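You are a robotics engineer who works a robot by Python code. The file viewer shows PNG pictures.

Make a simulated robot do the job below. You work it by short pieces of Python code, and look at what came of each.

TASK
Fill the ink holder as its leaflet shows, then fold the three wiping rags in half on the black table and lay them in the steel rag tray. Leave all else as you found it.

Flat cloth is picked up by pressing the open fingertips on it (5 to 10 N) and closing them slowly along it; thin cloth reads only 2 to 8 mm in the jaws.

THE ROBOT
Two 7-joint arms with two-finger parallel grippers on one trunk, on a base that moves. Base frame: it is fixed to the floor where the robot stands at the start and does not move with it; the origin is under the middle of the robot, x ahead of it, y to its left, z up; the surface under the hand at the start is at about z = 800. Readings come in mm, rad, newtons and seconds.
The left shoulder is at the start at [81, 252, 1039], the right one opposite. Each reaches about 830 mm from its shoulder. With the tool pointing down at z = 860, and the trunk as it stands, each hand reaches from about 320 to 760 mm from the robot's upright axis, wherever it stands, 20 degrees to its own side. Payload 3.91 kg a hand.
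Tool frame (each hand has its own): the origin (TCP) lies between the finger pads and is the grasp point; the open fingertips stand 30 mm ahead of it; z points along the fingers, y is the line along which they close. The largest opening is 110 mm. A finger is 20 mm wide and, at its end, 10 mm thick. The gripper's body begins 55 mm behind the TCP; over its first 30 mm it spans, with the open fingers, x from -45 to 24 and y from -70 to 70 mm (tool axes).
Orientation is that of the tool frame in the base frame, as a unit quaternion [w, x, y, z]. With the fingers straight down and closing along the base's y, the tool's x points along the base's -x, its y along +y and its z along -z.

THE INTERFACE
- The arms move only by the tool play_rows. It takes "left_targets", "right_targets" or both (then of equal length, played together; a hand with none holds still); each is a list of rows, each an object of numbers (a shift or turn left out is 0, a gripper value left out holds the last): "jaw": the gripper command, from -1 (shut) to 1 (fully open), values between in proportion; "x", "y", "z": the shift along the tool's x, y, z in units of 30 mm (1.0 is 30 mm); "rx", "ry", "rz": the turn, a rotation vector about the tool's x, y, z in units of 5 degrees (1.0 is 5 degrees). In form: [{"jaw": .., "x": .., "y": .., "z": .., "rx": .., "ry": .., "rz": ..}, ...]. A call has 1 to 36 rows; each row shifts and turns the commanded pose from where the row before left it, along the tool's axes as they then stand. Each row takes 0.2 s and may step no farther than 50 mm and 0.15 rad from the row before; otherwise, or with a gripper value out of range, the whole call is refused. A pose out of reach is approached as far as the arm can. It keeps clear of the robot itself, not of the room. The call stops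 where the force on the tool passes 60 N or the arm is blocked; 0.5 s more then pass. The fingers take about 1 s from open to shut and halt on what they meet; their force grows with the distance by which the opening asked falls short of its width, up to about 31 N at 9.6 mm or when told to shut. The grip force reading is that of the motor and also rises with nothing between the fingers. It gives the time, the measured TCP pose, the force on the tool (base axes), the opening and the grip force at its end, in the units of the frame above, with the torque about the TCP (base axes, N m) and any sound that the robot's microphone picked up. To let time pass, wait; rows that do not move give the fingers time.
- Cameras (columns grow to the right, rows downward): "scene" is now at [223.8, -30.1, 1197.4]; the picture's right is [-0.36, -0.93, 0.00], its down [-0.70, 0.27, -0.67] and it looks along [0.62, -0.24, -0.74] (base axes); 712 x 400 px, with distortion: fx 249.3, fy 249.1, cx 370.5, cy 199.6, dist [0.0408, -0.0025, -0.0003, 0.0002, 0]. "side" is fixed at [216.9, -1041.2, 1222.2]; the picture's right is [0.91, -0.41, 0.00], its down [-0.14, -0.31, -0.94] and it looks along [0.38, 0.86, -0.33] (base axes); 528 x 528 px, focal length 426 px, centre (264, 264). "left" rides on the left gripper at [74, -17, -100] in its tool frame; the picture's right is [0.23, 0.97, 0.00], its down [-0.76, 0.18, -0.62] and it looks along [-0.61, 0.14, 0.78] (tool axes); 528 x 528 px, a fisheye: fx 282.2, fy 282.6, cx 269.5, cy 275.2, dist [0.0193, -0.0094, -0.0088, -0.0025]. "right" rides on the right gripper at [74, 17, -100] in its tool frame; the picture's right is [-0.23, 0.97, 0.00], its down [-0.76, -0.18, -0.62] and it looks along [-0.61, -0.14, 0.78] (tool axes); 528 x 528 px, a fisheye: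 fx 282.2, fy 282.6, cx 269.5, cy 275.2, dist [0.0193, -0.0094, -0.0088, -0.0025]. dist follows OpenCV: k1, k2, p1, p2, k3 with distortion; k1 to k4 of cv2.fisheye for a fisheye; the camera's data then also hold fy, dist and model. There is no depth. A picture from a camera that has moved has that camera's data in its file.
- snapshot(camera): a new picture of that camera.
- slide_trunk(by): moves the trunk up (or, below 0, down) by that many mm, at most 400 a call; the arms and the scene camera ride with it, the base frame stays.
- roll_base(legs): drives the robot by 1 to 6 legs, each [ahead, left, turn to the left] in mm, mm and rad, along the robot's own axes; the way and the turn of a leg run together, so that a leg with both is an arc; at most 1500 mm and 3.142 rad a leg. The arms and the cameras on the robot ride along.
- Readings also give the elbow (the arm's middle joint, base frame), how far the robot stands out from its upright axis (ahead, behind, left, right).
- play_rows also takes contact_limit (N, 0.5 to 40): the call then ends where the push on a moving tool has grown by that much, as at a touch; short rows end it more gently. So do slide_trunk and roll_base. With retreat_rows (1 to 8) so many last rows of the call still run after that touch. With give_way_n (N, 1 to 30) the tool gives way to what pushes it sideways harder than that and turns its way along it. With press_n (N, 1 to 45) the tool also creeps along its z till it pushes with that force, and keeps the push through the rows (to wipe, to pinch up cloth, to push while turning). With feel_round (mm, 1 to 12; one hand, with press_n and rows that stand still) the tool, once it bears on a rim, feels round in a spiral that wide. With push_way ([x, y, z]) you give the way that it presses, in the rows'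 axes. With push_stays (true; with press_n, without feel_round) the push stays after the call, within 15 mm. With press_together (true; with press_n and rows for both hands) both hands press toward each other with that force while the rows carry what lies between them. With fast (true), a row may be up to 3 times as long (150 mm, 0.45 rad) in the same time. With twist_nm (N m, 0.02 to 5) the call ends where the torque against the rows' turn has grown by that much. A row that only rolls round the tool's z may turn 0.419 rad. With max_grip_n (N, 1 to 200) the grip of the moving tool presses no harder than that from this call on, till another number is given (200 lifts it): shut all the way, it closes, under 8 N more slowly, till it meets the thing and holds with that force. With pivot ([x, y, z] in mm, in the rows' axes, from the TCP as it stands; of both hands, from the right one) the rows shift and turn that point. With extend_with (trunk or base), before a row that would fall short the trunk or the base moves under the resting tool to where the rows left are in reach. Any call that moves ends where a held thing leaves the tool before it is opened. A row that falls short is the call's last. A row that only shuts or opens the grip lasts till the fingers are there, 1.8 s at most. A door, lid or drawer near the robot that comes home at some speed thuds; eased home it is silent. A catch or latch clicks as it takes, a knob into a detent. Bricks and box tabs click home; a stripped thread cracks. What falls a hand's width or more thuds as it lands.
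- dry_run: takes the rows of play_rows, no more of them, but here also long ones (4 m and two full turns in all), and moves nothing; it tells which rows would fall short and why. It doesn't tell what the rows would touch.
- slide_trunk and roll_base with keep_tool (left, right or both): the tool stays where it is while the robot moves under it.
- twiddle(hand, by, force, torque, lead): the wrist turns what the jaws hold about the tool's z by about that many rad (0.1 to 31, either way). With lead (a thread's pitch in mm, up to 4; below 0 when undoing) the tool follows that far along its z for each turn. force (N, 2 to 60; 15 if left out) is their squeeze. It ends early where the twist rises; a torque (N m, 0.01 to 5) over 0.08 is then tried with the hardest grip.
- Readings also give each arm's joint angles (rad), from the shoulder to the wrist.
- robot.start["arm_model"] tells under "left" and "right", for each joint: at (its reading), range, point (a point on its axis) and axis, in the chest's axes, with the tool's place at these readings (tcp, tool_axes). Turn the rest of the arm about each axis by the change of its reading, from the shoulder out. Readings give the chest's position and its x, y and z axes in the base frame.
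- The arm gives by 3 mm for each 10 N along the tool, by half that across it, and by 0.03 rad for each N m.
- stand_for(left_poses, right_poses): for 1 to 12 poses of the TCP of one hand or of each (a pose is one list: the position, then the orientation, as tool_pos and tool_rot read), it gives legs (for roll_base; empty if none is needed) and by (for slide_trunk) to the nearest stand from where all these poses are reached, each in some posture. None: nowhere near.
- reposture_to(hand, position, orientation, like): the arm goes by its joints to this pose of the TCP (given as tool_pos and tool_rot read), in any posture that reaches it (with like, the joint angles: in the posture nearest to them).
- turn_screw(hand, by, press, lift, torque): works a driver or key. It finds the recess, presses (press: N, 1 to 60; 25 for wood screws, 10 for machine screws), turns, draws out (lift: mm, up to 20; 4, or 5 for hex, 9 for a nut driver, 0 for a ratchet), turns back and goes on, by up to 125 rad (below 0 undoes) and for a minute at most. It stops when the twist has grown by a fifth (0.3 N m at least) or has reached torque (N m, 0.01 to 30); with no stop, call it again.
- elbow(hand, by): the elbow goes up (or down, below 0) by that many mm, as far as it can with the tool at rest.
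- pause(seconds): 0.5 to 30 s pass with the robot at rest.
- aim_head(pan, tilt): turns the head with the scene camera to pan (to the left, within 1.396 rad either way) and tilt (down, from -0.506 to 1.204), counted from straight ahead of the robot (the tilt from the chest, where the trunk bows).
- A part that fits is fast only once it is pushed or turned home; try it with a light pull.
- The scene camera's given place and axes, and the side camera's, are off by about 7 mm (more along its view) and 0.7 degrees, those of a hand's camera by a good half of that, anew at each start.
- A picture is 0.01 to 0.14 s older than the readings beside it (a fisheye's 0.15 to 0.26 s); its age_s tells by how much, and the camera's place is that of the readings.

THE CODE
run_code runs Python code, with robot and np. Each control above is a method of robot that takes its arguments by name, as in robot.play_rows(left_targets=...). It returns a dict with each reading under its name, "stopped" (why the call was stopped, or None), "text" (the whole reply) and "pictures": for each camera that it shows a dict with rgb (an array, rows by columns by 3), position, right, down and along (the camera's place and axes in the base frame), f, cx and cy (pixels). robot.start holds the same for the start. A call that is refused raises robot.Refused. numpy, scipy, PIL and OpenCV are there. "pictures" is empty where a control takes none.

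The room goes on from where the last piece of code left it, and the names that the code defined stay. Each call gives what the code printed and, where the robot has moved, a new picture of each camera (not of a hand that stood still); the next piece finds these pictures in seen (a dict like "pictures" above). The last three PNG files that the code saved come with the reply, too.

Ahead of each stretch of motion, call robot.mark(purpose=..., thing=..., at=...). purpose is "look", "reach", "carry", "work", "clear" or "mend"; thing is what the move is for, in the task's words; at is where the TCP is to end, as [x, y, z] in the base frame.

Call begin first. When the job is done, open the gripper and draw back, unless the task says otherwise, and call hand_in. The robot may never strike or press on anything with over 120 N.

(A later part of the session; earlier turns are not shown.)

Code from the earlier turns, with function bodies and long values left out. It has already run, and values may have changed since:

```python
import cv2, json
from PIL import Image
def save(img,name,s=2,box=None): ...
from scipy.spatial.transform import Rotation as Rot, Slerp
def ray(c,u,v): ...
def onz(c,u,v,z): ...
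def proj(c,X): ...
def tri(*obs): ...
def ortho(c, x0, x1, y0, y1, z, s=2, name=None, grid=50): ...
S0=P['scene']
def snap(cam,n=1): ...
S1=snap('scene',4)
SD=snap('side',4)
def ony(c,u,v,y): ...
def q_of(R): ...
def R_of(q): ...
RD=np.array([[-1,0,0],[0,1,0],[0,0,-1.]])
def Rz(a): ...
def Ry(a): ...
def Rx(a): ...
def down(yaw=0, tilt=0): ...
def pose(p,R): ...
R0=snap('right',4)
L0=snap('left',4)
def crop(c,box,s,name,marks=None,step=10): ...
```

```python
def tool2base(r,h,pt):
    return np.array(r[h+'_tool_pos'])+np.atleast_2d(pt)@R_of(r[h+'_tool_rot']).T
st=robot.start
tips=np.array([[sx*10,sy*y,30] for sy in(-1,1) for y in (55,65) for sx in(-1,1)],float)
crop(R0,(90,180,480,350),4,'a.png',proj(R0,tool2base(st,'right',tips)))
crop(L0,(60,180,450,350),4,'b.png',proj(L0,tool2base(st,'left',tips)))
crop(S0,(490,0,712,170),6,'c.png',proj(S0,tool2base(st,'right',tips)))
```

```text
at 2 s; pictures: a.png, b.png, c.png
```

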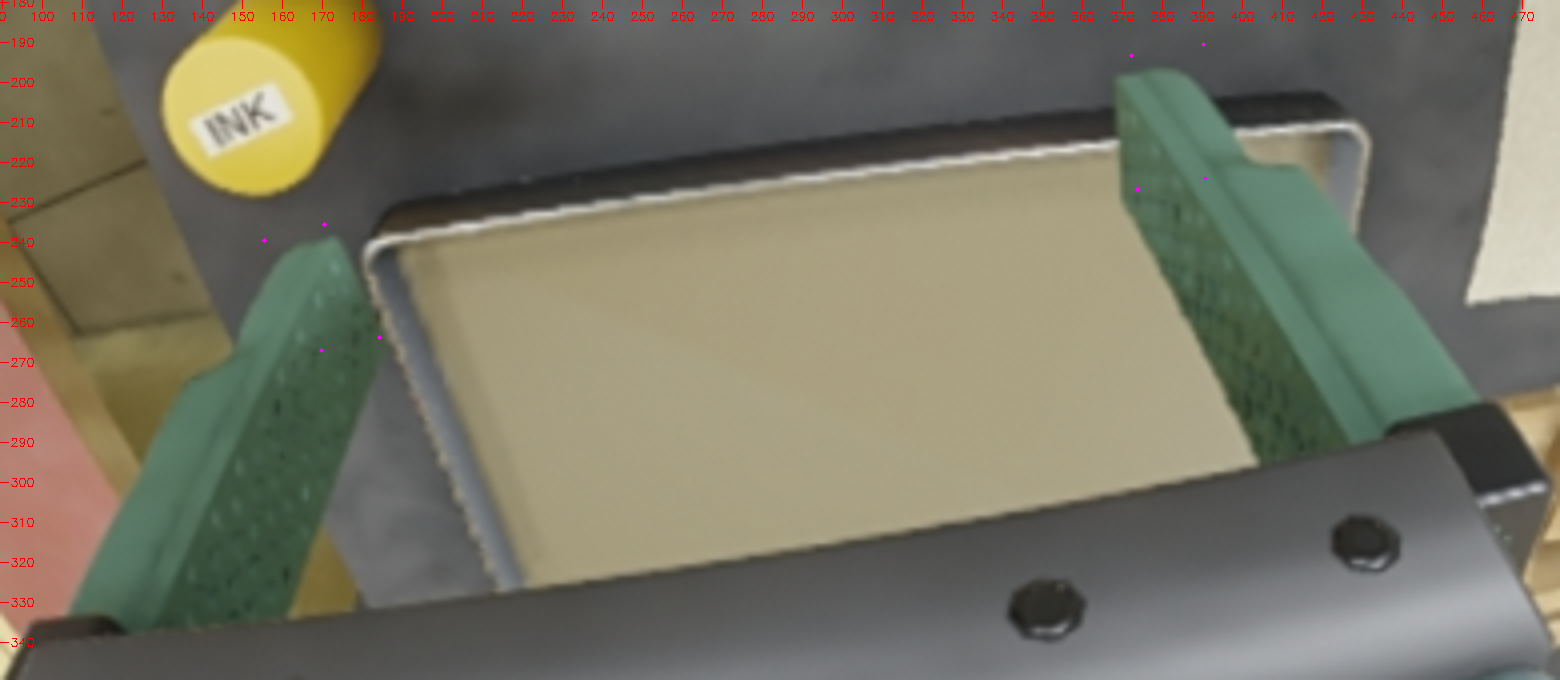

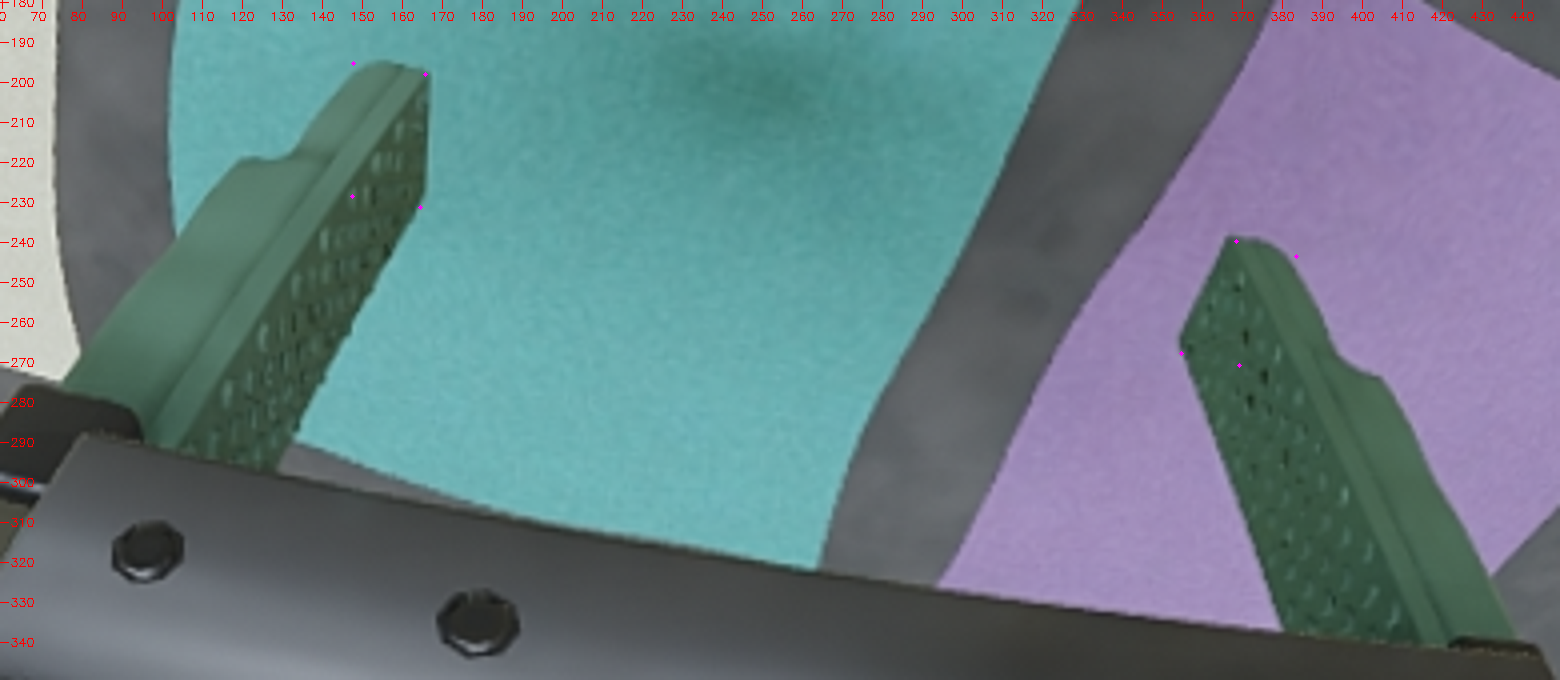

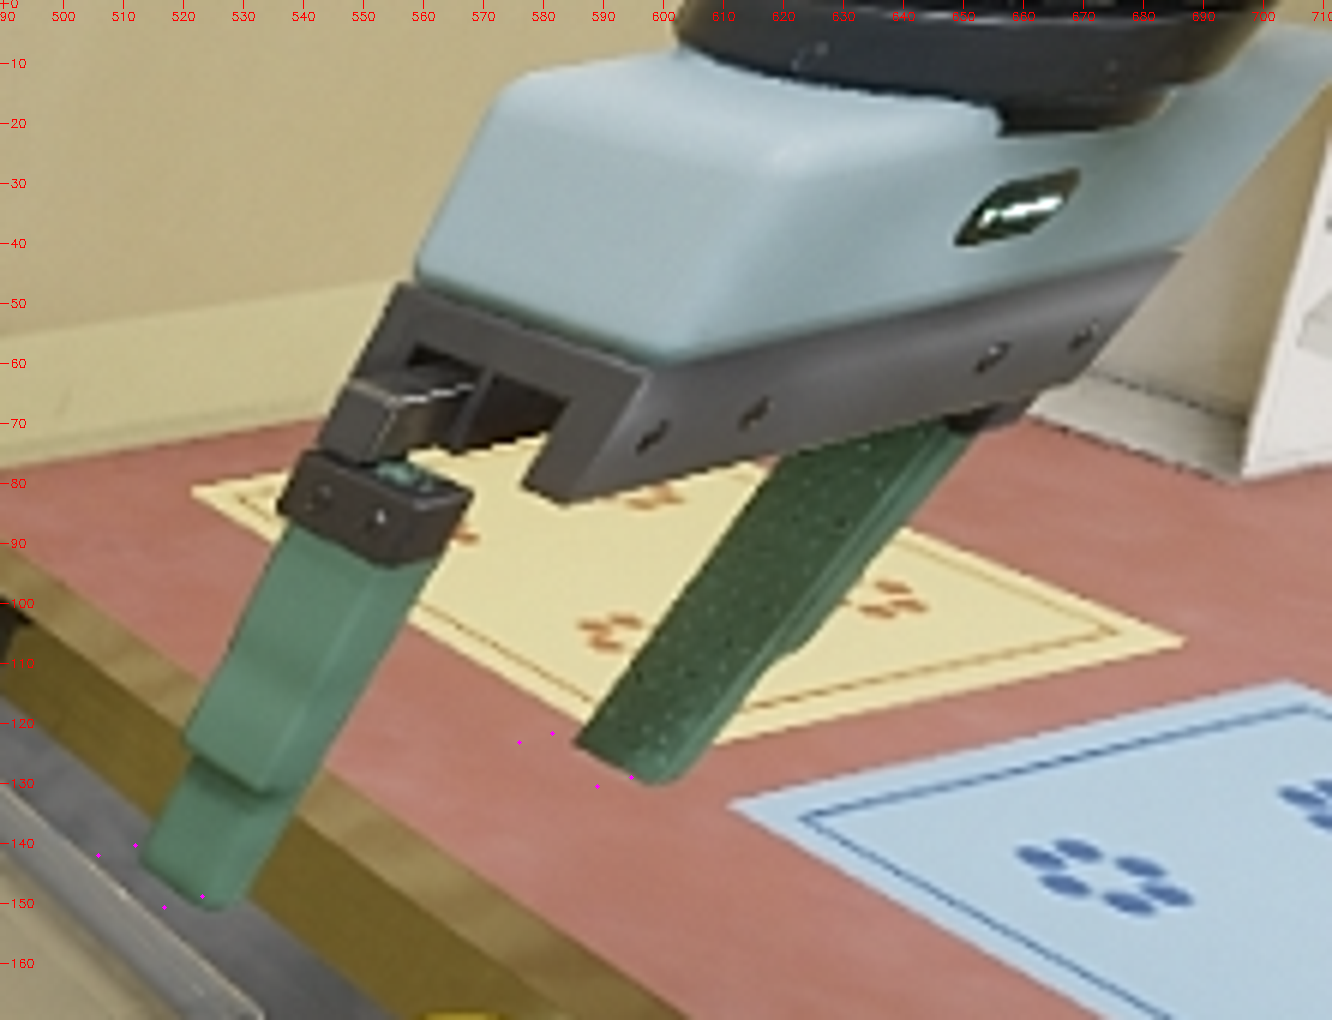

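```python
from scipy.optimize import least_squares
OBS=[]  # (camdict, camname, pointname, u, v, sigma)
def add(c,name,box,s,d,sig=0.4):
    for k,(X,Y) in d.items(): OBS.append((c,name,k,box[0]+X/s-.5,box[1]+Y/s-.5,sig))
def seq(p,l): return {p+str(i):v for i,v in enumerate(l)}
add(S0,'scene',(70,115),6,{**seq('h',[(230,449),(466,410),(686,372),(893,337),(1087,304),(1271,270)]),**seq('d',[(214,546),(457,502),(685,461),(897,422),(1097,386),(1284,351)]),
 **seq('s',[(228,274),(716,204),(757,198),(1075,150),(1110,146),(1313,114)]),'bBL':(212,231),'bBR':(1333,72),'bFL':(156,321),'pBR':(1546,108),'pFR':(1612,316),'pFRb':(1607,336),'kFL':(47,549),'kFLb':(142,616),'cFL':(863,583),'cFR':(1602,437),'tFR':(703,624),'tape1':(1484,29),'tape2':(104,126)})
add(S1,'scene',(370,165),6.5,{**seq('h',[(189,205),(323,261),(474,321),(643,391),(835,470),(1058,559)]),**seq('d',[(140,262),(275,321),(427,388),(598,463),(793,548),(1018,647)]),
 **seq('s',[(253,92),(572,202),(605,215),(907,319),(947,336),(1209,425)]),'bBL':(265,58),'bBR':(1257,393),'bFL':(201,103),'pBR':(1541,579),'pFR':(1521,895),'pFRb':(1501,921),'kFL':(72,218),'kFLb':(72,276),'cFL':(483,572),'tFR':(353,520),'tape1':(1498,441)})
add(SD,'side',(225,210),9,{**seq('h',[(215,170),(264,213),(319,260),(381,309),(446,363),(517,423)]),**seq('d',[(130,207),(177,250),(228,297),(285,347),(346,405),(414,469)]),
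 **seq('s',[(402,118),(531,206),(550,220),(676,304),(690,316),(790,385)]),'bBL':(462,100),'bBR':(888,384),'bFL':(332,110),'pBR':(1012,573),'pFR':(556,636),'pFRb':(556,664),'kFL':(105,160),'kFLb':(107,238),'cFL':(127,408),'cFR':(354,672),'tFR':(80,371),'tape1':(1171,511),'tape2':(665,82),'green':(742,50)})
add(R0,'right',(270,70),6,dict(mBR=(104,250),mBL=(682,158),mFR=(138,378),mFL=(706,288),mKR=(196,632),mKL=(732,538),blue=(1242,220),cNR=(1272,59)),0.6)
add(SD,'side',(150,270),10,dict(mBL=(268,482),mBR=(408,724),mFL=(385,435),mFR=(533,666),mKL=(605,388),mKR=(778,607),blue=(190,95),yellow=(997,848),cNR=(30,279)),0.5)
add(S0,'scene',(380,200),10,dict(mBL=(731,660),mBR=(1274,440),mFL=(657,505),mFR=(1178,310),mKL=(510,283),mKR=(1000,112),blue=(246,654)),0.5)
add(R0,'right',(90,180),4,dict(yellow=(242,119),cFR=(1465,305)))
add(S0,'scene',(0,0),2.5,dict(yellow=(1432,444),green=(342,292),white=(1181,224),cNR=(923,797),cNL=(443,947),tFL=(49,629)),0.6)
add(S1,'scene',(0,0),2.5,dict(green=(1098,398),tape2=(1016,395),cNL=(897,895),cFR=(1468,815),tFL=(869,513),tNL=(637,658),tNR=(838,848),vNR=(605,635),vNL=(491,527),vFR=(836,501)),0.6)
add(SD,'side',(180,130),4,dict(white=(1110,783)),0.6)
add(L0,'left',(0,0),1,dict(cNL=(84.3,88),tNR=(120.5,86.3),tNL=(349.5,147.5),vNR=(388,161.5),vNL=(508.5,234.5)),0.9)
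KNOWN={}
def addtips(c,h,r,box,s,l,tag):
    for i,(pt,px) in enumerate(zip([(10,55,30),(-10,55,30),(10,-55,30),(-10,-55,30)],l)):
        k=f'{h}tip{tag}{i}'; KNOWN[k]=tool2base(r,h,np.array(pt,float))[0]
        if px is not None: add(c,h if c.get('model')=='fisheye' else ('scene' if c.get('model') else 'side'),box,s,{k:px},0.8)
addtips(R0,'right',st,(90,180),4,[(1117,78),(1122,205),(337,238),(385,352)],'a')
addtips(L0,'left',st,(60,180),4,[(1229,236),(1179,347),(431,73),(425,203)],'a')
addtips(S0,'right',st,(490,0),6,[None,None,(655,786),(573,742)],'a')
ZP={k:(801,1.0) for k in 'cFL cFR cNL cNR tFL tFR tNL tNR vNR vNL vFR'.split()}; ZP.update(pFRb=(800,1),kFLb=(800,1))
CAMS=['scene','side','left','right']; COR={n:np.zeros(6) for n in CAMS}; PTS={}
def fix(c,name,cor=None):
    cor=COR[name] if cor is None else cor
    A=np.stack([c['right'],c['down'],c['along']],1); U,_,Vt=np.linalg.svd(A); A=U@Vt
    B=A@Rot.from_rotvec(np.radians(cor[3:])).as_matrix()
    d=dict(c); d['position']=c['position']+A@cor[:3]; d['right'],d['down'],d['along']=B.T; return d
TZ=[0.]
def bundle(verbose=True):
    names=sorted({o[2] for o in OBS}-set(KNOWN))
    for n in names:
        if n not in PTS:
            o=[o for o in OBS if o[2]==n]; PTS[n]=onz(fix(o[0][0],o[0][1]),o[0][3],o[0][4],820)
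    groups={}
    for o in OBS: groups.setdefault(id(o[0]),[]).append(o)
    idx={n:i for i,n in enumerate(names)}
    def res(x,split=False):
        cors={n:x[6*i:6*i+6] for i,n in enumerate(CAMS)}; tz=x[24]; X=x[25:].reshape(-1,3); out=[];info=[]
        for g in groups.values():
            c=fix(g[0][0],g[0][1],cors[g[0][1]])
            Pn=np.array([KNOWN[o[2]] if o[2] in KNOWN else X[idx[o[2]]] for o in g])
            e=(proj(c,Pn)-np.array([o[3:5] for o in g])); out.append((e/np.array([o[5] for o in g])[:,None]).ravel())
            if split: info+=[(o[1],o[2],ee) for o,ee in zip(g,e)]
        if split: return info
        for n in CAMS:
            s=np.array([5,5,8,.5,.5,.5])*(0.55 if n in('left','right') else 1); out.append(cors[n]/s)
        out.append([(X[idx[k]][2]-z-tz)/s for k,(z,s) in ZP.items() if k in idx]); out.append([(tz-TZP[0])/TZP[1]])
        out.append(((X-X0)/300).ravel())
        return np.concatenate(out)
    X0=np.array([PTS[n] for n in names])
    x0=np.concatenate([COR[n] for n in CAMS]+[TZ,X0.ravel()])
    sol=least_squares(res,x0,loss='soft_l1',f_scale=1.5,max_nfev=40)
    x=sol.x
    for i,n in enumerate(CAMS): COR[n]=x[6*i:6*i+6]
    TZ[0]=x[24]
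    for n in names: PTS[n]=x[25+3*idx[n]:28+3*idx[n]]
    if verbose:
        for n in CAMS: print(n,np.round(COR[n],2).tolist())
        print('table dz',TZ); info=res(x,True); print('rms',np.sqrt(np.mean([e@e for _,_,e in info])))
        print([(a,b,np.round(e,1).tolist()) for a,b,e in info if np.hypot(*e)>1.3])
TZP=[0,4]
bundle()
for k,v in PTS.items(): print(k,v,end='; ')
```

```text
scene [-0.85, -0.94, 7.7, 0.41, -0.54, 0.29]
side [-4.75, -0.3, -3.39, -0.11, -0.2, -0.3]
left [-0.05, 1.14, -2.18, 0.08, 0.04, 0.18]
right [0.34, -1.88, -5.51, -0.18, -0.02, 0.07]
table dz [np.float64(-1.183687499343049)]
rms 0.2955552433341027
[]
bBL [873.  357.4 842.5]; bBR [837.1 -41.8 843.8]; bFL [815.6 358.3 844.1]; blue [ 373.7 -133.6  865.9]; cFL [649.6 154.1 799.9]; cFR [626.1 -97.  799.8]; cNL [368.  182.9 799.9]; cNR [344.1 -67.8 799.5]; d0 [718.2 333.6 820.5]; d1 [712.6 267.6 820.9]; d2 [706.8 201.2 821.3]; d3 [701.5 135.4 821.5]; d4 [696.4  69.7 821.2]; d5 [691.6   4.1 820.8]; green [975.9 305.5 865.9]; h0 [752.4 330.3 831.9]; h1 [746.5 264.3 832. ]; h2 [741.6 198.6 832.1]; h3 [736.7 132.8 831.8]; h4 [731.1  67.  831.8]; h5 [725.9   1.  832.3]; kFL [720.4 368.6 830.6]; kFLb [719.7 367.3 798.5]; mBL [ 367.9 -224.5  812. ]; mBR [ 370.1 -334.8  812.4]; mFL [ 393.2 -225.4  818.9]; mFR [ 394.8 -333.8  818.4]; mKL [ 442.5 -224.8  820.5]; mKR [ 444.8 -332.8  819.7]; pBR [ 830.6 -128.1  810.4]; pFR [ 682.4 -116.9  809.5]; pFRb [ 682.3 -116.2  799.4]; s0 [841.6 346.  841.7]; s1 [823.4 190.  845.5]; s2 [824.8 176.8 843.7]; s3 [816.4  63.1 843.8]; s4 [814.4  49.7 843.5]; s5 [808.1 -29.6 843.9]; tFL [672.9 453.4 799.8]; tFR [648.9 201.4 799.7]; tNL [391.9 482.  799.8]; tNR [368.6 231.  799.7]; tape1 [ 895.4 -116.7  817.4]; tape2 [1016.4  445.1  818.5]; vFR [670.9 502.3 799.8]; vNL [416.8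 783.3 799.9]; vNR [392.6 530.  799.8]; white [ 802.8 -557.1  865.4]; yellow [ 424.2 -500.5  865.7];
at 2 s; pictures: none, as the robot has not moved
```

```python
AM=robot.start['arm_model']
ST=dict(robot.start)
def upd(r):
    for k,v in r.items():
        if k not in('pictures','text'): ST[k]=v
    return r
def tp(h): return np.array(ST[h+'_tool_pos'],float)
def tR(h): return R_of(ST[h+'_tool_rot'])
def jq(h): return np.array(ST[h+'_joint angles'],float)
def chest(): return np.array(ST['chest position'],float),np.array(ST['chest axes'],float).T
CH0=chest()
def chest_at(x,y,hd,ref=None):
    # chest for a stand (deg), trunk as at the start
    off=CH0[0]-np.array([-0.1,-2.7,0]); off[1]=0
    return np.array([x,y,0])+Rz(hd)@off, Rz(hd)@CH0[1]
def rodr(a,t):
    K=np.array([[0,-a[2],a[1]],[a[2],0,-a[0]],[-a[1],a[0],0]]); return np.eye(3)+np.sin(t)*K+(1-np.cos(t))*K@K
_A={h:dict(at=np.array(AM[h]['at']),pt=np.array(AM[h]['point']),ax=np.array([np.array(a)/np.linalg.norm(a) for a in AM[h]['axis']]),tcp=np.array(AM[h]['tcp']),R=np.array(AM[h]['tool_axes']).T,rg=np.array(AM[h]['range'])) for h in AM}
def fk(h,q,ch=None,jac=False):
    c,C=ch or chest(); m=_A[h]; R=C.copy(); t=c.copy(); pts=[];axs=[]
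    for i in range(7):
        pts.append(R@m['pt'][i]+t); axs.append(R@m['ax'][i])
        Ri=rodr(m['ax'][i],q[i]-m['at'][i]); t=t+R@(m['pt'][i]-Ri@m['pt'][i]); R=R@Ri
    p=R@m['tcp']+t; Rt=R@m['R']; pts=np.array(pts); axs=np.array(axs)
    if jac: return p,Rt,pts,np.vstack([np.cross(axs,p-pts).T,axs.T*200])
    return p,Rt,pts
def ik(h,p,R,q0,ch=None,it=60,margin=0.05,qref=None):
    q=np.array(q0,float); rg=_A[h]['rg']
    for k in range(it):
        pp,RR,pts,J=fk(h,q,ch,True)
        e=np.concatenate([p-pp,200*Rot.from_matrix(R@RR.T).as_rotvec()])
        if np.linalg.norm(e)<0.3 and (qref is None or k>15): break
        w=np.ones(7)
        for rep in range(3):
            Jw=J*w; Jp=Jw.T@np.linalg.inv(Jw@Jw.T+100*np.eye(6)); dq=Jp@e
            if qref is not None and k<15: dq+=0.3*w*((np.eye(7)-Jp@Jw)@(qref-q))
            bad=((q<=rg[:,0]+margin+1e-6)&(dq<0))|((q>=rg[:,1]-margin-1e-6)&(dq>0))
            if not bad.any(): break
            w[bad]=0
        dq*=min(1,0.4/max(np.abs(dq).max(),1e-9)); q=np.clip(q+dq,rg[:,0]+margin,rg[:,1]-margin)
    return q,float(np.linalg.norm(e))
for h in('left','right'): print(fk(h,jq(h))[0],tp(h),fk(h,jq(h))[2][[1,3,5]])
for h in('left','right'):
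  for sgn in(1,-1):
    q=jq(h)
    for a in(30,60,90,120,150,180):
        q,e=ik(h,tp(h),down(sgn*a),q)
    print(h,sgn,np.round(q,2).tolist(),round(e,1))
S0c=fix(S0,'scene');S1c=fix(S1,'scene');SDc=fix(SD,'side')
crop(S0,(330,75,500,135),10,'a.png')
crop(SD,(355,270,500,370),11,'b.png')
```

```text
[424.5 401.7 993.6] [423.4 401.3 994. ] [[  81.7  251.6 1039.2]
 [ 151.8  546.8 1179.4]
 [ 424.2  401.7 1183.6]]
[ 413.2 -363.5 1029.9] [ 411.2 -362.7 1028.8] [[  81.7 -252.4 1039.2]
 [ 148.8 -522.7 1223.8]
 [ 413.1 -363.1 1219.9]]
left 1 [0.47, 2.41, 0.03, 1.99, -0.8, 1.18, 0.32] 0.0
left -1 [-0.69, 2.52, 1.56, 2.46, -1.33, 1.96, -2.95] 387.9
right 1 [0.08, 1.97, 0.89, 2.02, 2.04, -1.71, -2.39] 0.1
right -1 [0.57, 2.52, -0.13, 1.94, 2.71, -1.14, 2.95] 68.5
at 2 s; pictures: a.png, b.png
```

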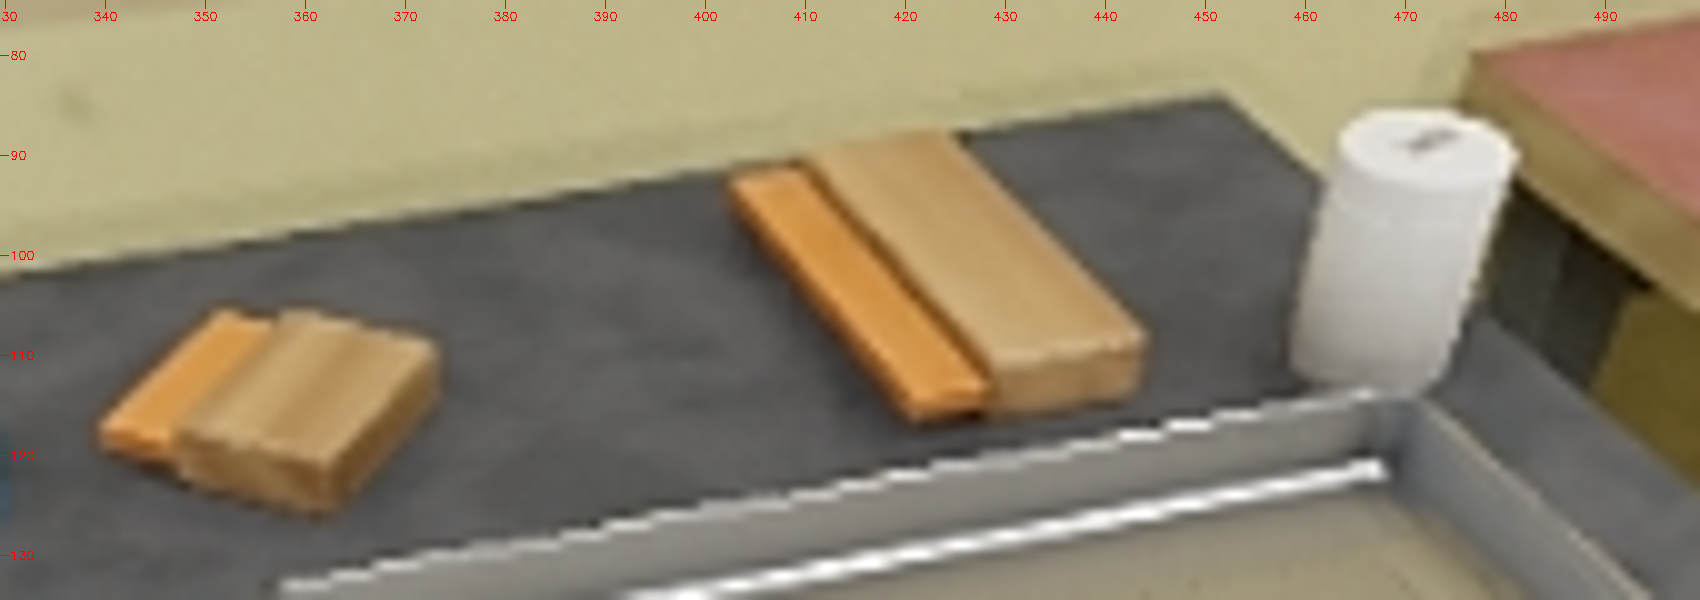

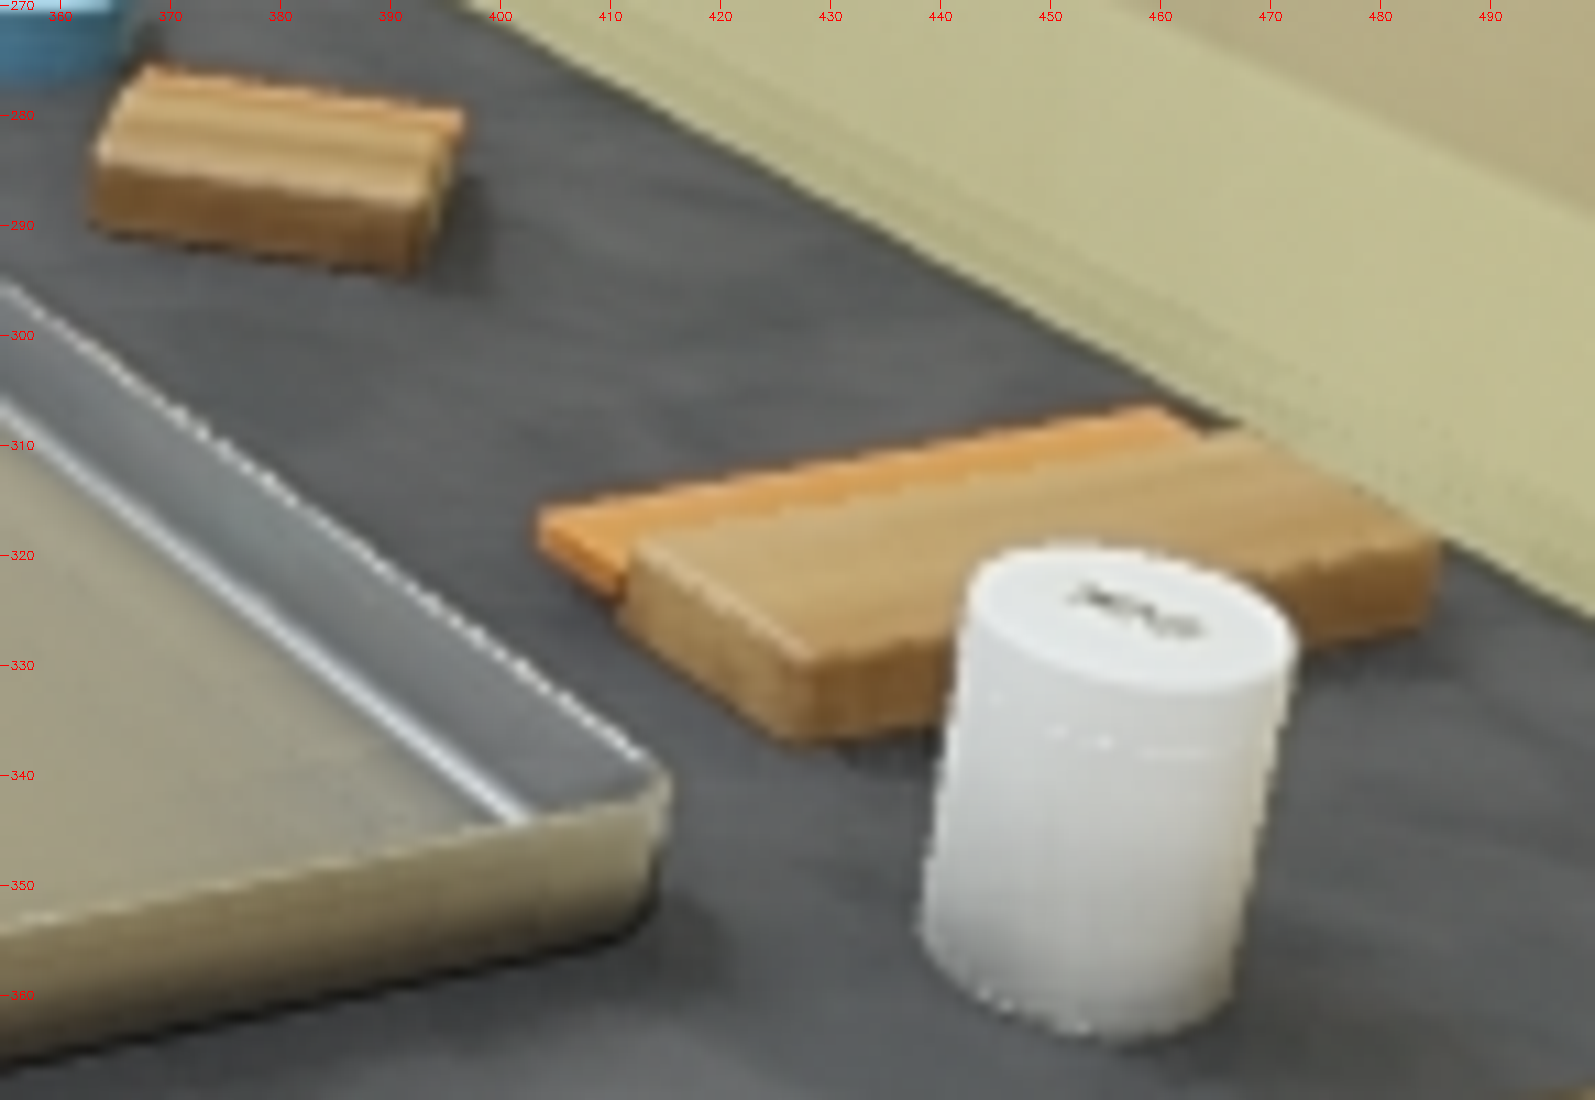

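```python
def cp(box,s,X,Y): return box[0]+X/s-.5,box[1]+Y/s-.5
a=lambda X,Y:(S0c,*cp((330,75),10,X,Y)); b=lambda X,Y:(SDc,*cp((355,270),11,X,Y))
print('large blade near',tri(a(912,402),b(538,512)),'far',tri(a(725,176),b(1160,405)))
print('large handle front near',tri(a(995,368),b(635,542)),'back near',tri(a(1147,335),b(808,662)),'back far',tri(a(945,130),b(1442,540)),'front far',tri(a(803,150),b(1250,430)))
print('small blade near',tri(a(98,428),b(145,66)),'far',tri(a(220,310),b(468,110)))
print('small back near',tri(a(330,460),b(97,158)),'back far',tri(a(440,345),b(425,200)),'front near',onz(*a(176,430),819.5),'front far',onz(*a(288,312),819.5))
print('large@z',[onz(*a(*p),819.5) for p in[(995,368),(1147,335),(945,130),(803,150)]],[onz(*b(*p),819.5) for p in[(635,542),(808,662),(1442,540),(1250,430)]])
print('blade thick',onz(*b(538,512),812.5),onz(*b(540,545),807.5),onz(*b(540,545),806.5))
H=np.array([PTS['h%d'%i] for i in range(6)]); d=H[0]-H[5]; print('holder yaw',np.degrees(np.arctan2(-d[0],d[1])),np.linalg.norm(d)/5)
im=ortho(S0c,670,900,-140,390,843.5,3,'a.png',grid=50)
im=ortho(S1c,670,900,-140,390,843.5,3,'b.png',grid=50)
im=ortho(S0c,740,1020,-620,-60,819.5,3,'c.png',grid=50)
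```

```text
large blade near (array([ 816.8, -408.7,  812.1]), [0.4, 0.4]) far (array([ 968.3, -420.4,  812.3]), [0.0, 0.0])
large handle front near (array([ 816.4, -435. ,  817.7]), [0.6, 0.6]) back near (array([ 812.9, -484.2,  818.4]), [0.5, 0.5]) back far (array([ 957.8, -495.9,  818.8]), [0.1, 0.1]) front far (array([ 963.4, -446. ,  818.6]), [0.2, 0.2])
small blade near (array([ 892.3, -181.2,  812.6]), [0.6, 0.6]) far (array([ 944.9, -235.9,  813.1]), [0.4, 0.4])
small back near (array([ 839.2, -234.9,  818.3]), [0.5, 0.5]) back far (array([ 888.7, -287.4,  819.1]), [0.5, 0.5]) front near [ 869.8 -198.9  819.5] front far [ 923.  -251.1  819.5]
large@z [array([ 812.5, -432.5,  819.5]), array([ 812.2, -483.4,  819.5]), array([ 956.2, -494.9,  819.5]), array([ 961.4, -444.8,  819.5])] [array([ 814.9, -436.9,  819.5]), array([ 810.4, -486.3,  819.5]), array([ 956.6, -496.8,  819.5]), array([ 962.2, -447. ,  819.5])]
blade thick [ 816.9 -408.9  812.5] [ 814.9 -412.6  807.5] [ 816.3 -411.1  806.5]
holder yaw -4.609259280984389 66.08702446653561
at 2 s; pictures: a.png, b.png, c.png
```

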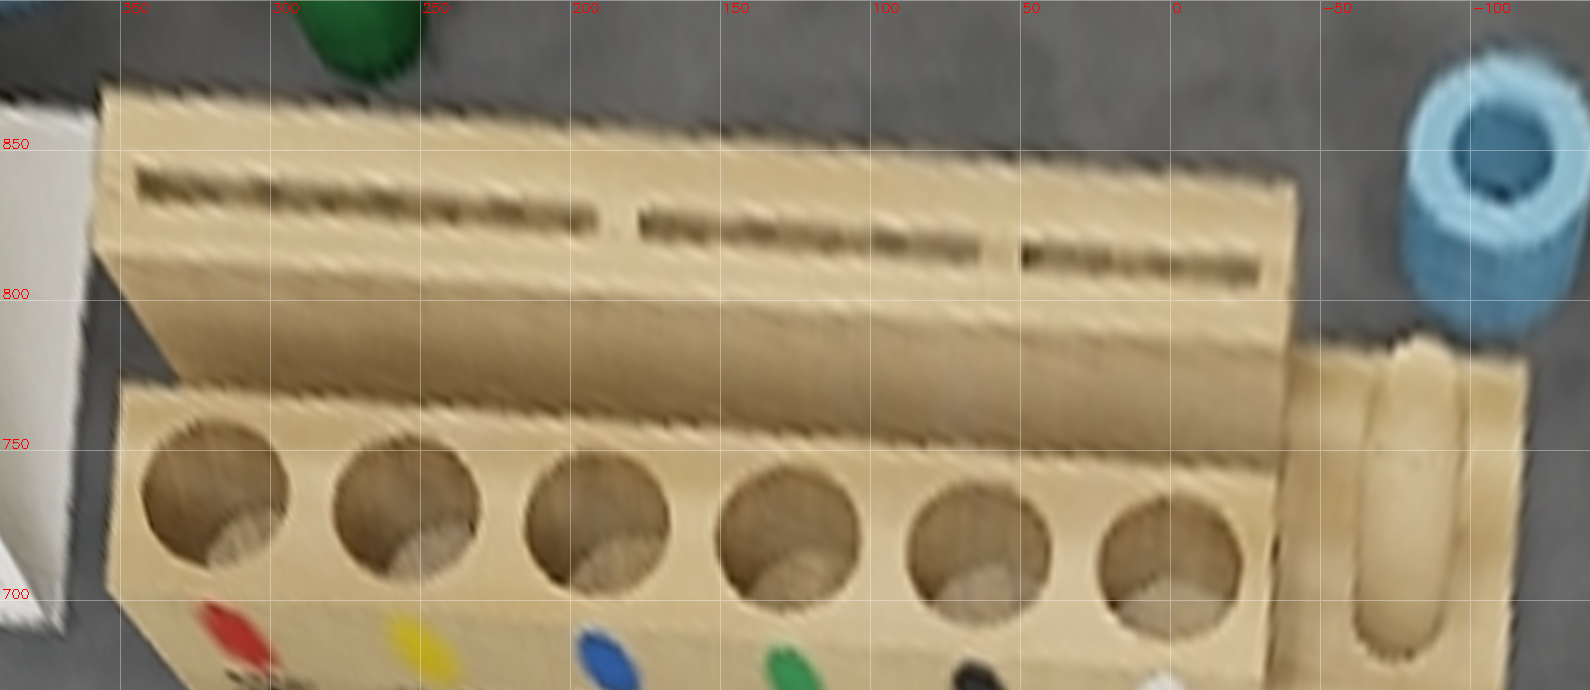

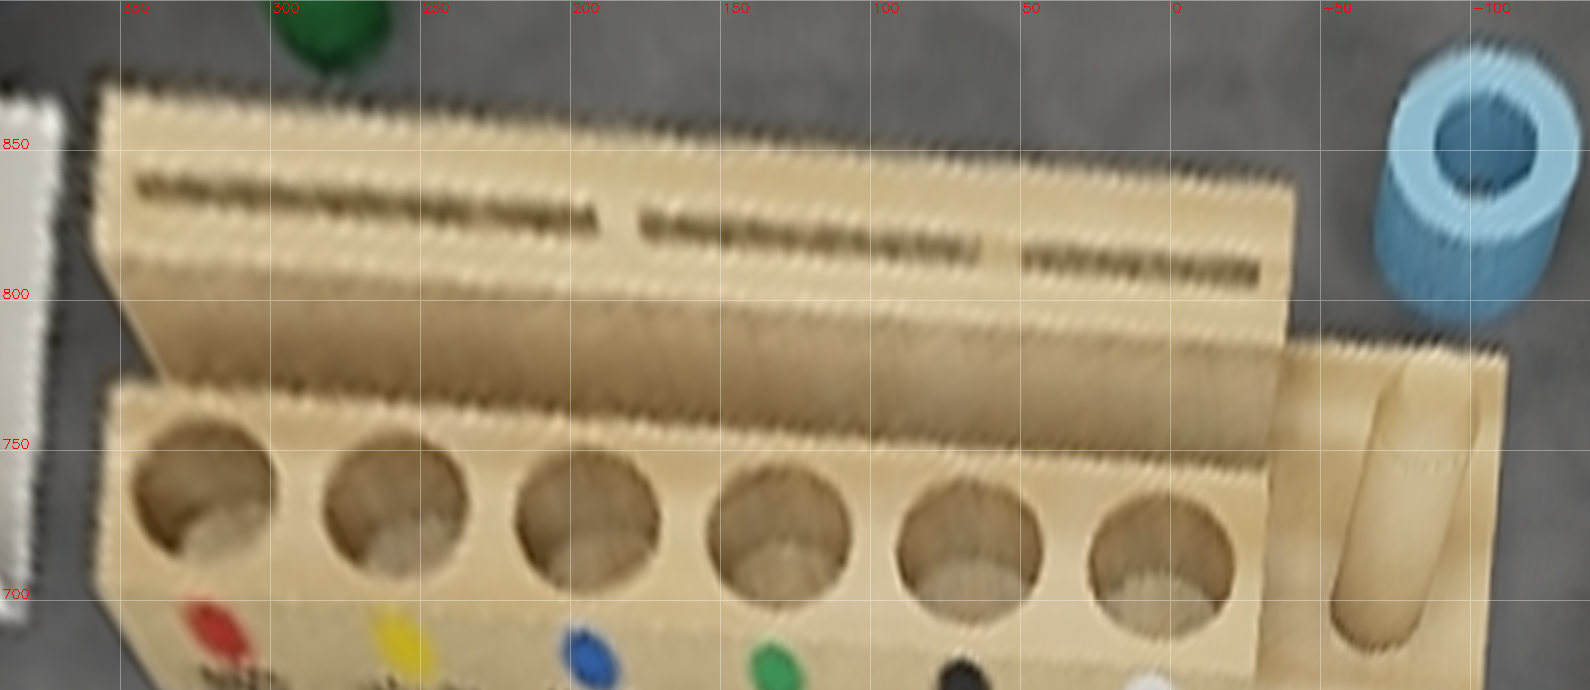

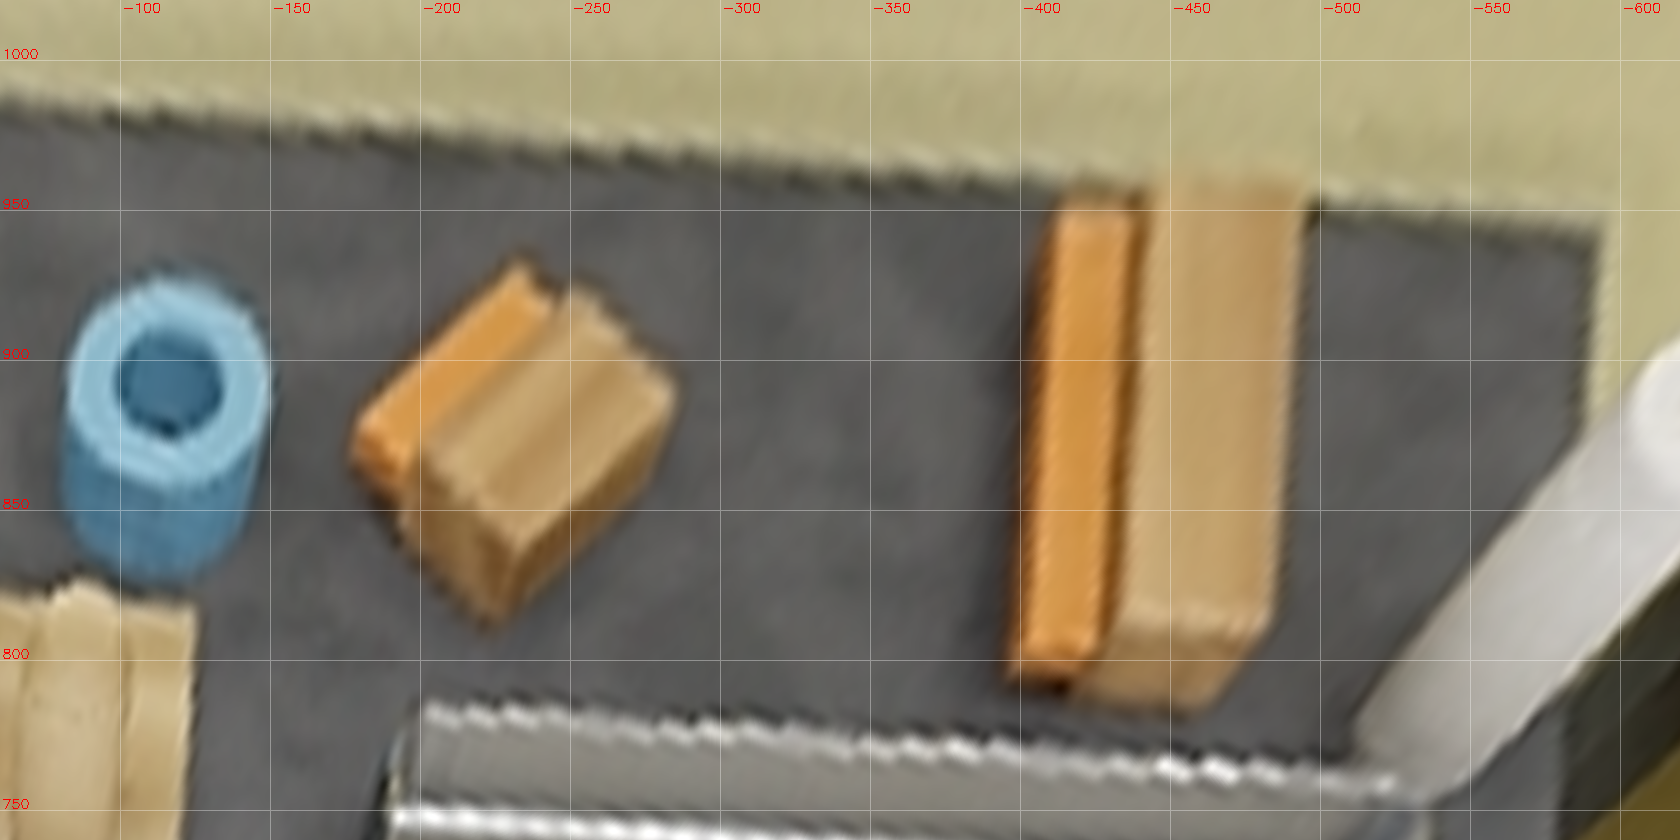

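```python
def jawv(w): return float(np.clip(w/55-1,-1,1))
def W(p=None,R=None,w=None,v=38,wr=0.125,n=0): return dict(p=p,R=R,w=w,v=v,wr=wr,n=n)
JAW={'left':110,'right':110}
def dense(h,wps,start=None):
    p,R,w=start or (tp(h),tR(h),JAW[h])
    T=[0];Ps=[np.array(p,float)];Rs=[R];Ws=[w]
    for k in wps:
        p2=Ps[-1] if k['p'] is None else np.array(k['p'],float); R2=Rs[-1] if k['R'] is None else k['R']; w2=Ws[-1] if k['w'] is None else k['w']
        dt=max(np.linalg.norm(p2-Ps[-1])/k['v'],Rot.from_matrix(Rs[-1].T@R2).magnitude()/k['wr'],k['n'],1e-3)
        T.append(T[-1]+dt);Ps.append(p2);Rs.append(R2);Ws.append(w2)
    return np.array(T),np.array(Ps),Rs,np.array(Ws,float)
def sample(D,N,blend):
    T,Ps,Rs,Ws=D; sl=Slerp(T,Rot.from_matrix(np.array(Rs))); sc=T[-1]/(N-blend); out=[]
    for i in range(1,N+1):
        ts=np.clip((i-np.linspace(0,blend,15))*sc,0,T[-1])
        p=np.array([np.interp(ts,T,Ps[:,j]).mean() for j in range(3)]); out.append((p,sl(ts).mean().as_matrix(),float(np.interp(np.clip((i-blend/2)*sc,0,T[-1]) if i<N else T[-1],T,Ws))))
    return out
def torows(seq,p,R,w0):
    rows=[]
    for p2,R2,w in seq:
        d=R.T@(p2-p)/30; a=Rot.from_matrix(R.T@R2).as_rotvec()/np.radians(5)
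        row=dict(x=float(d[0]),y=float(d[1]),z=float(d[2]),rx=float(a[0]),ry=float(a[1]),rz=float(a[2]))
        if abs(w-w0)>1e-6: row['jaw']=jawv(w); w0=w
        rows.append(row); p,R=p2,R2
    return rows
def plan(left=None,right=None,blend=2.5,starts={}):
    Ds={h:dense(h,w,starts.get(h)) for h,w in(('left',left),('right',right)) if w}
    N=int(np.ceil(max(D[0][-1] for D in Ds.values())+blend))
    return {h:sample(D,N,blend) for h,D in Ds.items()}
def rows_of(pl,i0=0,i1=None): return {h+'_targets':torows(s[i0:i1],tp(h),tR(h),JAW[h]) for h,s in pl.items()}
def dry(pl,step=1):
    n=len(next(iter(pl.values()))); step=max(step,int(np.ceil(n/36)))
    p2={h:s[::-1][::step][::-1] for h,s in pl.items()}
    r=robot.dry_run(**rows_of(p2)); print('dry',n,'rows:',r['text']); return r
def brief(r,hs=('left','right')):
    print('t',r.get('clock'),'stopped:',r['stopped'],'| base',r.get('robot x, y, heading'),'chest',r.get('chest position'))
    for h in hs:
        if h+'_tool_pos' in r: print(' ',h,r[h+'_tool_pos'],'F',r[h+'_wrist_force'],'T',r[h+'_torque'],'w',r[h+'_gripper_width'],r[h+'_gripper_force'],'q',np.round(r[h+'_joint angles'],2).tolist(),'el',r[h+'_elbow'])
    known=('clock','left_','right_','trunk travel','robot x','stands out','chest','head pan')
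    ex=[l for l in r['text'].split('\n') if not l.startswith(known)]
    if ex: print('  ',ex)
def run(pl,**kw):
    n=len(next(iter(pl.values()))); k=int(np.ceil(n/36)); cuts=np.linspace(0,n,k+1).round().astype(int)
    for i0,i1 in zip(cuts[:-1],cuts[1:]):
        r=upd(robot.play_rows(**rows_of(pl,i0,i1),**kw))
        for h,s in pl.items(): JAW[h]=s[i1-1][2]
        if r['stopped']: break
    brief(r,list(pl))
    for h,s in pl.items(): print('  err',h,tp(h)-s[-1][0],np.round(np.degrees(Rot.from_matrix(tR(h)@s[-1][1].T).as_rotvec()),2).tolist())
    return r
def simq(h,seq,q=None,ch=None,show=4):
    q=jq(h) if q is None else q; out=[]
    for i,(p,R,w) in enumerate(seq):
        q,e=ik(h,p,R,q,ch); out.append((q,e))
    rg=_A[h]['rg']; mm=min(min((q-rg[:,0]).min(),(rg[:,1]-q).min()) for q,e in out)
    print(h,'maxerr',round(max(e for q,e in out),1),'min margin',round(mm,2),'end q',np.round(q,2).tolist(),'elbow',fk(h,q,ch)[2][3])
    return out
def hand_frames(psi,phi):
    hh=np.array([np.cos(np.radians(psi)),np.sin(np.radians(psi)),0]); z=np.array([0,0,1.]); c,s=np.cos(np.radians(phi)),np.sin(np.radians(phi))
    zA=c*hh-s*z; bb=-s*hh-c*z; l=np.cross(bb,zA)
    RA=np.stack([l,bb,zA],1); RB=np.stack([l,np.cross(bb,l),bb],1)
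    return RA,RB
# squeegee frame = A frame without tilt: x along, y to the blade, z into the table; origin at the middle of the 75 mm width
cM=np.array([406.3,-279.3,809.5]); RM=down(90+1.1)
print(RM)
for psi,phi,c in[(45,30,(450,0,1000)),(60,35,(450,0,1000)),(30,20,(500,0,980))]:
    RA,RB=hand_frames(psi,phi); c=np.array(c,float)
    pA=c+RA@[35,0,-23]; pB=c+RA@[0,-37.5+2,0]
    pl=plan(right=[W(cM+RM@[35,0,-120],RM),W(cM+RM@[35,0,-23]),W(cM+RM@[35,0,-100]),W(pA,RA),W(n=6)],left=[W(n=12),W(pB-RB[:,2]*70,RB,50),W(pB)])
    print(psi,phi); simq('right',pl['right']); simq('left',pl['left']); dry(pl)
```

```text
[[ 0. -1.  0.]
 [-1. -0.  0.]
 [ 0.  0. -1.]]
45 30
right maxerr 0.2 min margin 0.08 end q [-0.28, 2.45, 1.1, 2.4, 0.77, -0.67, -0.07] elbow [ 299.1 -444.1 1205.4]
left maxerr 107.9 min margin 0.05 end q [-0.69, 2.52, 1.64, 1.64, -0.9, 1.39, 0.53] elbow [ 356.1  422.3 1124.1]
dry 37 rows: left hand would fall short: row 15, 16, 17, 18, 19 (row 15: joint 2 at its end (1 is at the shoulder); short by 21.0 mm and 0.105 rad; another posture of the arm reaches the last pose; with extend_with the robot looks for a place from which the rows are in reach)
60 35
right maxerr 0.3 min margin 0.13 end q [-0.27, 2.43, 1.06, 2.24, 1.36, -0.39, -0.81] elbow [ 294.8 -449.4 1204.9]
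left maxerr 69.2 min margin 0.05 end q [-0.6, 2.52, 1.48, 1.7, -0.78, 1.21, 0.66] elbow [ 348.8  422.4 1145. ]
dry 38 rows: left hand would fall short: row 17, 18, 19 (row 17: joint 2 at its end (1 is at the shoulder); short by 33.0 mm and 0.227 rad; another posture of the arm reaches the last pose; with extend_with the robot looks for a place from which the rows are in reach)
30 20
right maxerr 0.2 min margin 0.05 end q [-0.57, 2.52, 1.2, 2.4, 0.39, -1.09, 0.19] elbow [ 347.4 -424.8 1145.7]
left maxerr 173.1 min margin 0.05 end q [-0.74, 2.52, 1.69, 1.51, -1.1, 1.54, 0.33] elbow [ 359.7  422.4 1111.4]
dry 37 rows: left hand would fall short: row 14, 15, 16, 17, 18, 19 (row 14: joint 2 at its end (1 is at the shoulder); short by 15.0 mm and 0.07 rad; another posture of the arm reaches the last pose; with extend_with the robot looks for a place from which the rows are in reach)
at 2 s; pictures: scene, side
```

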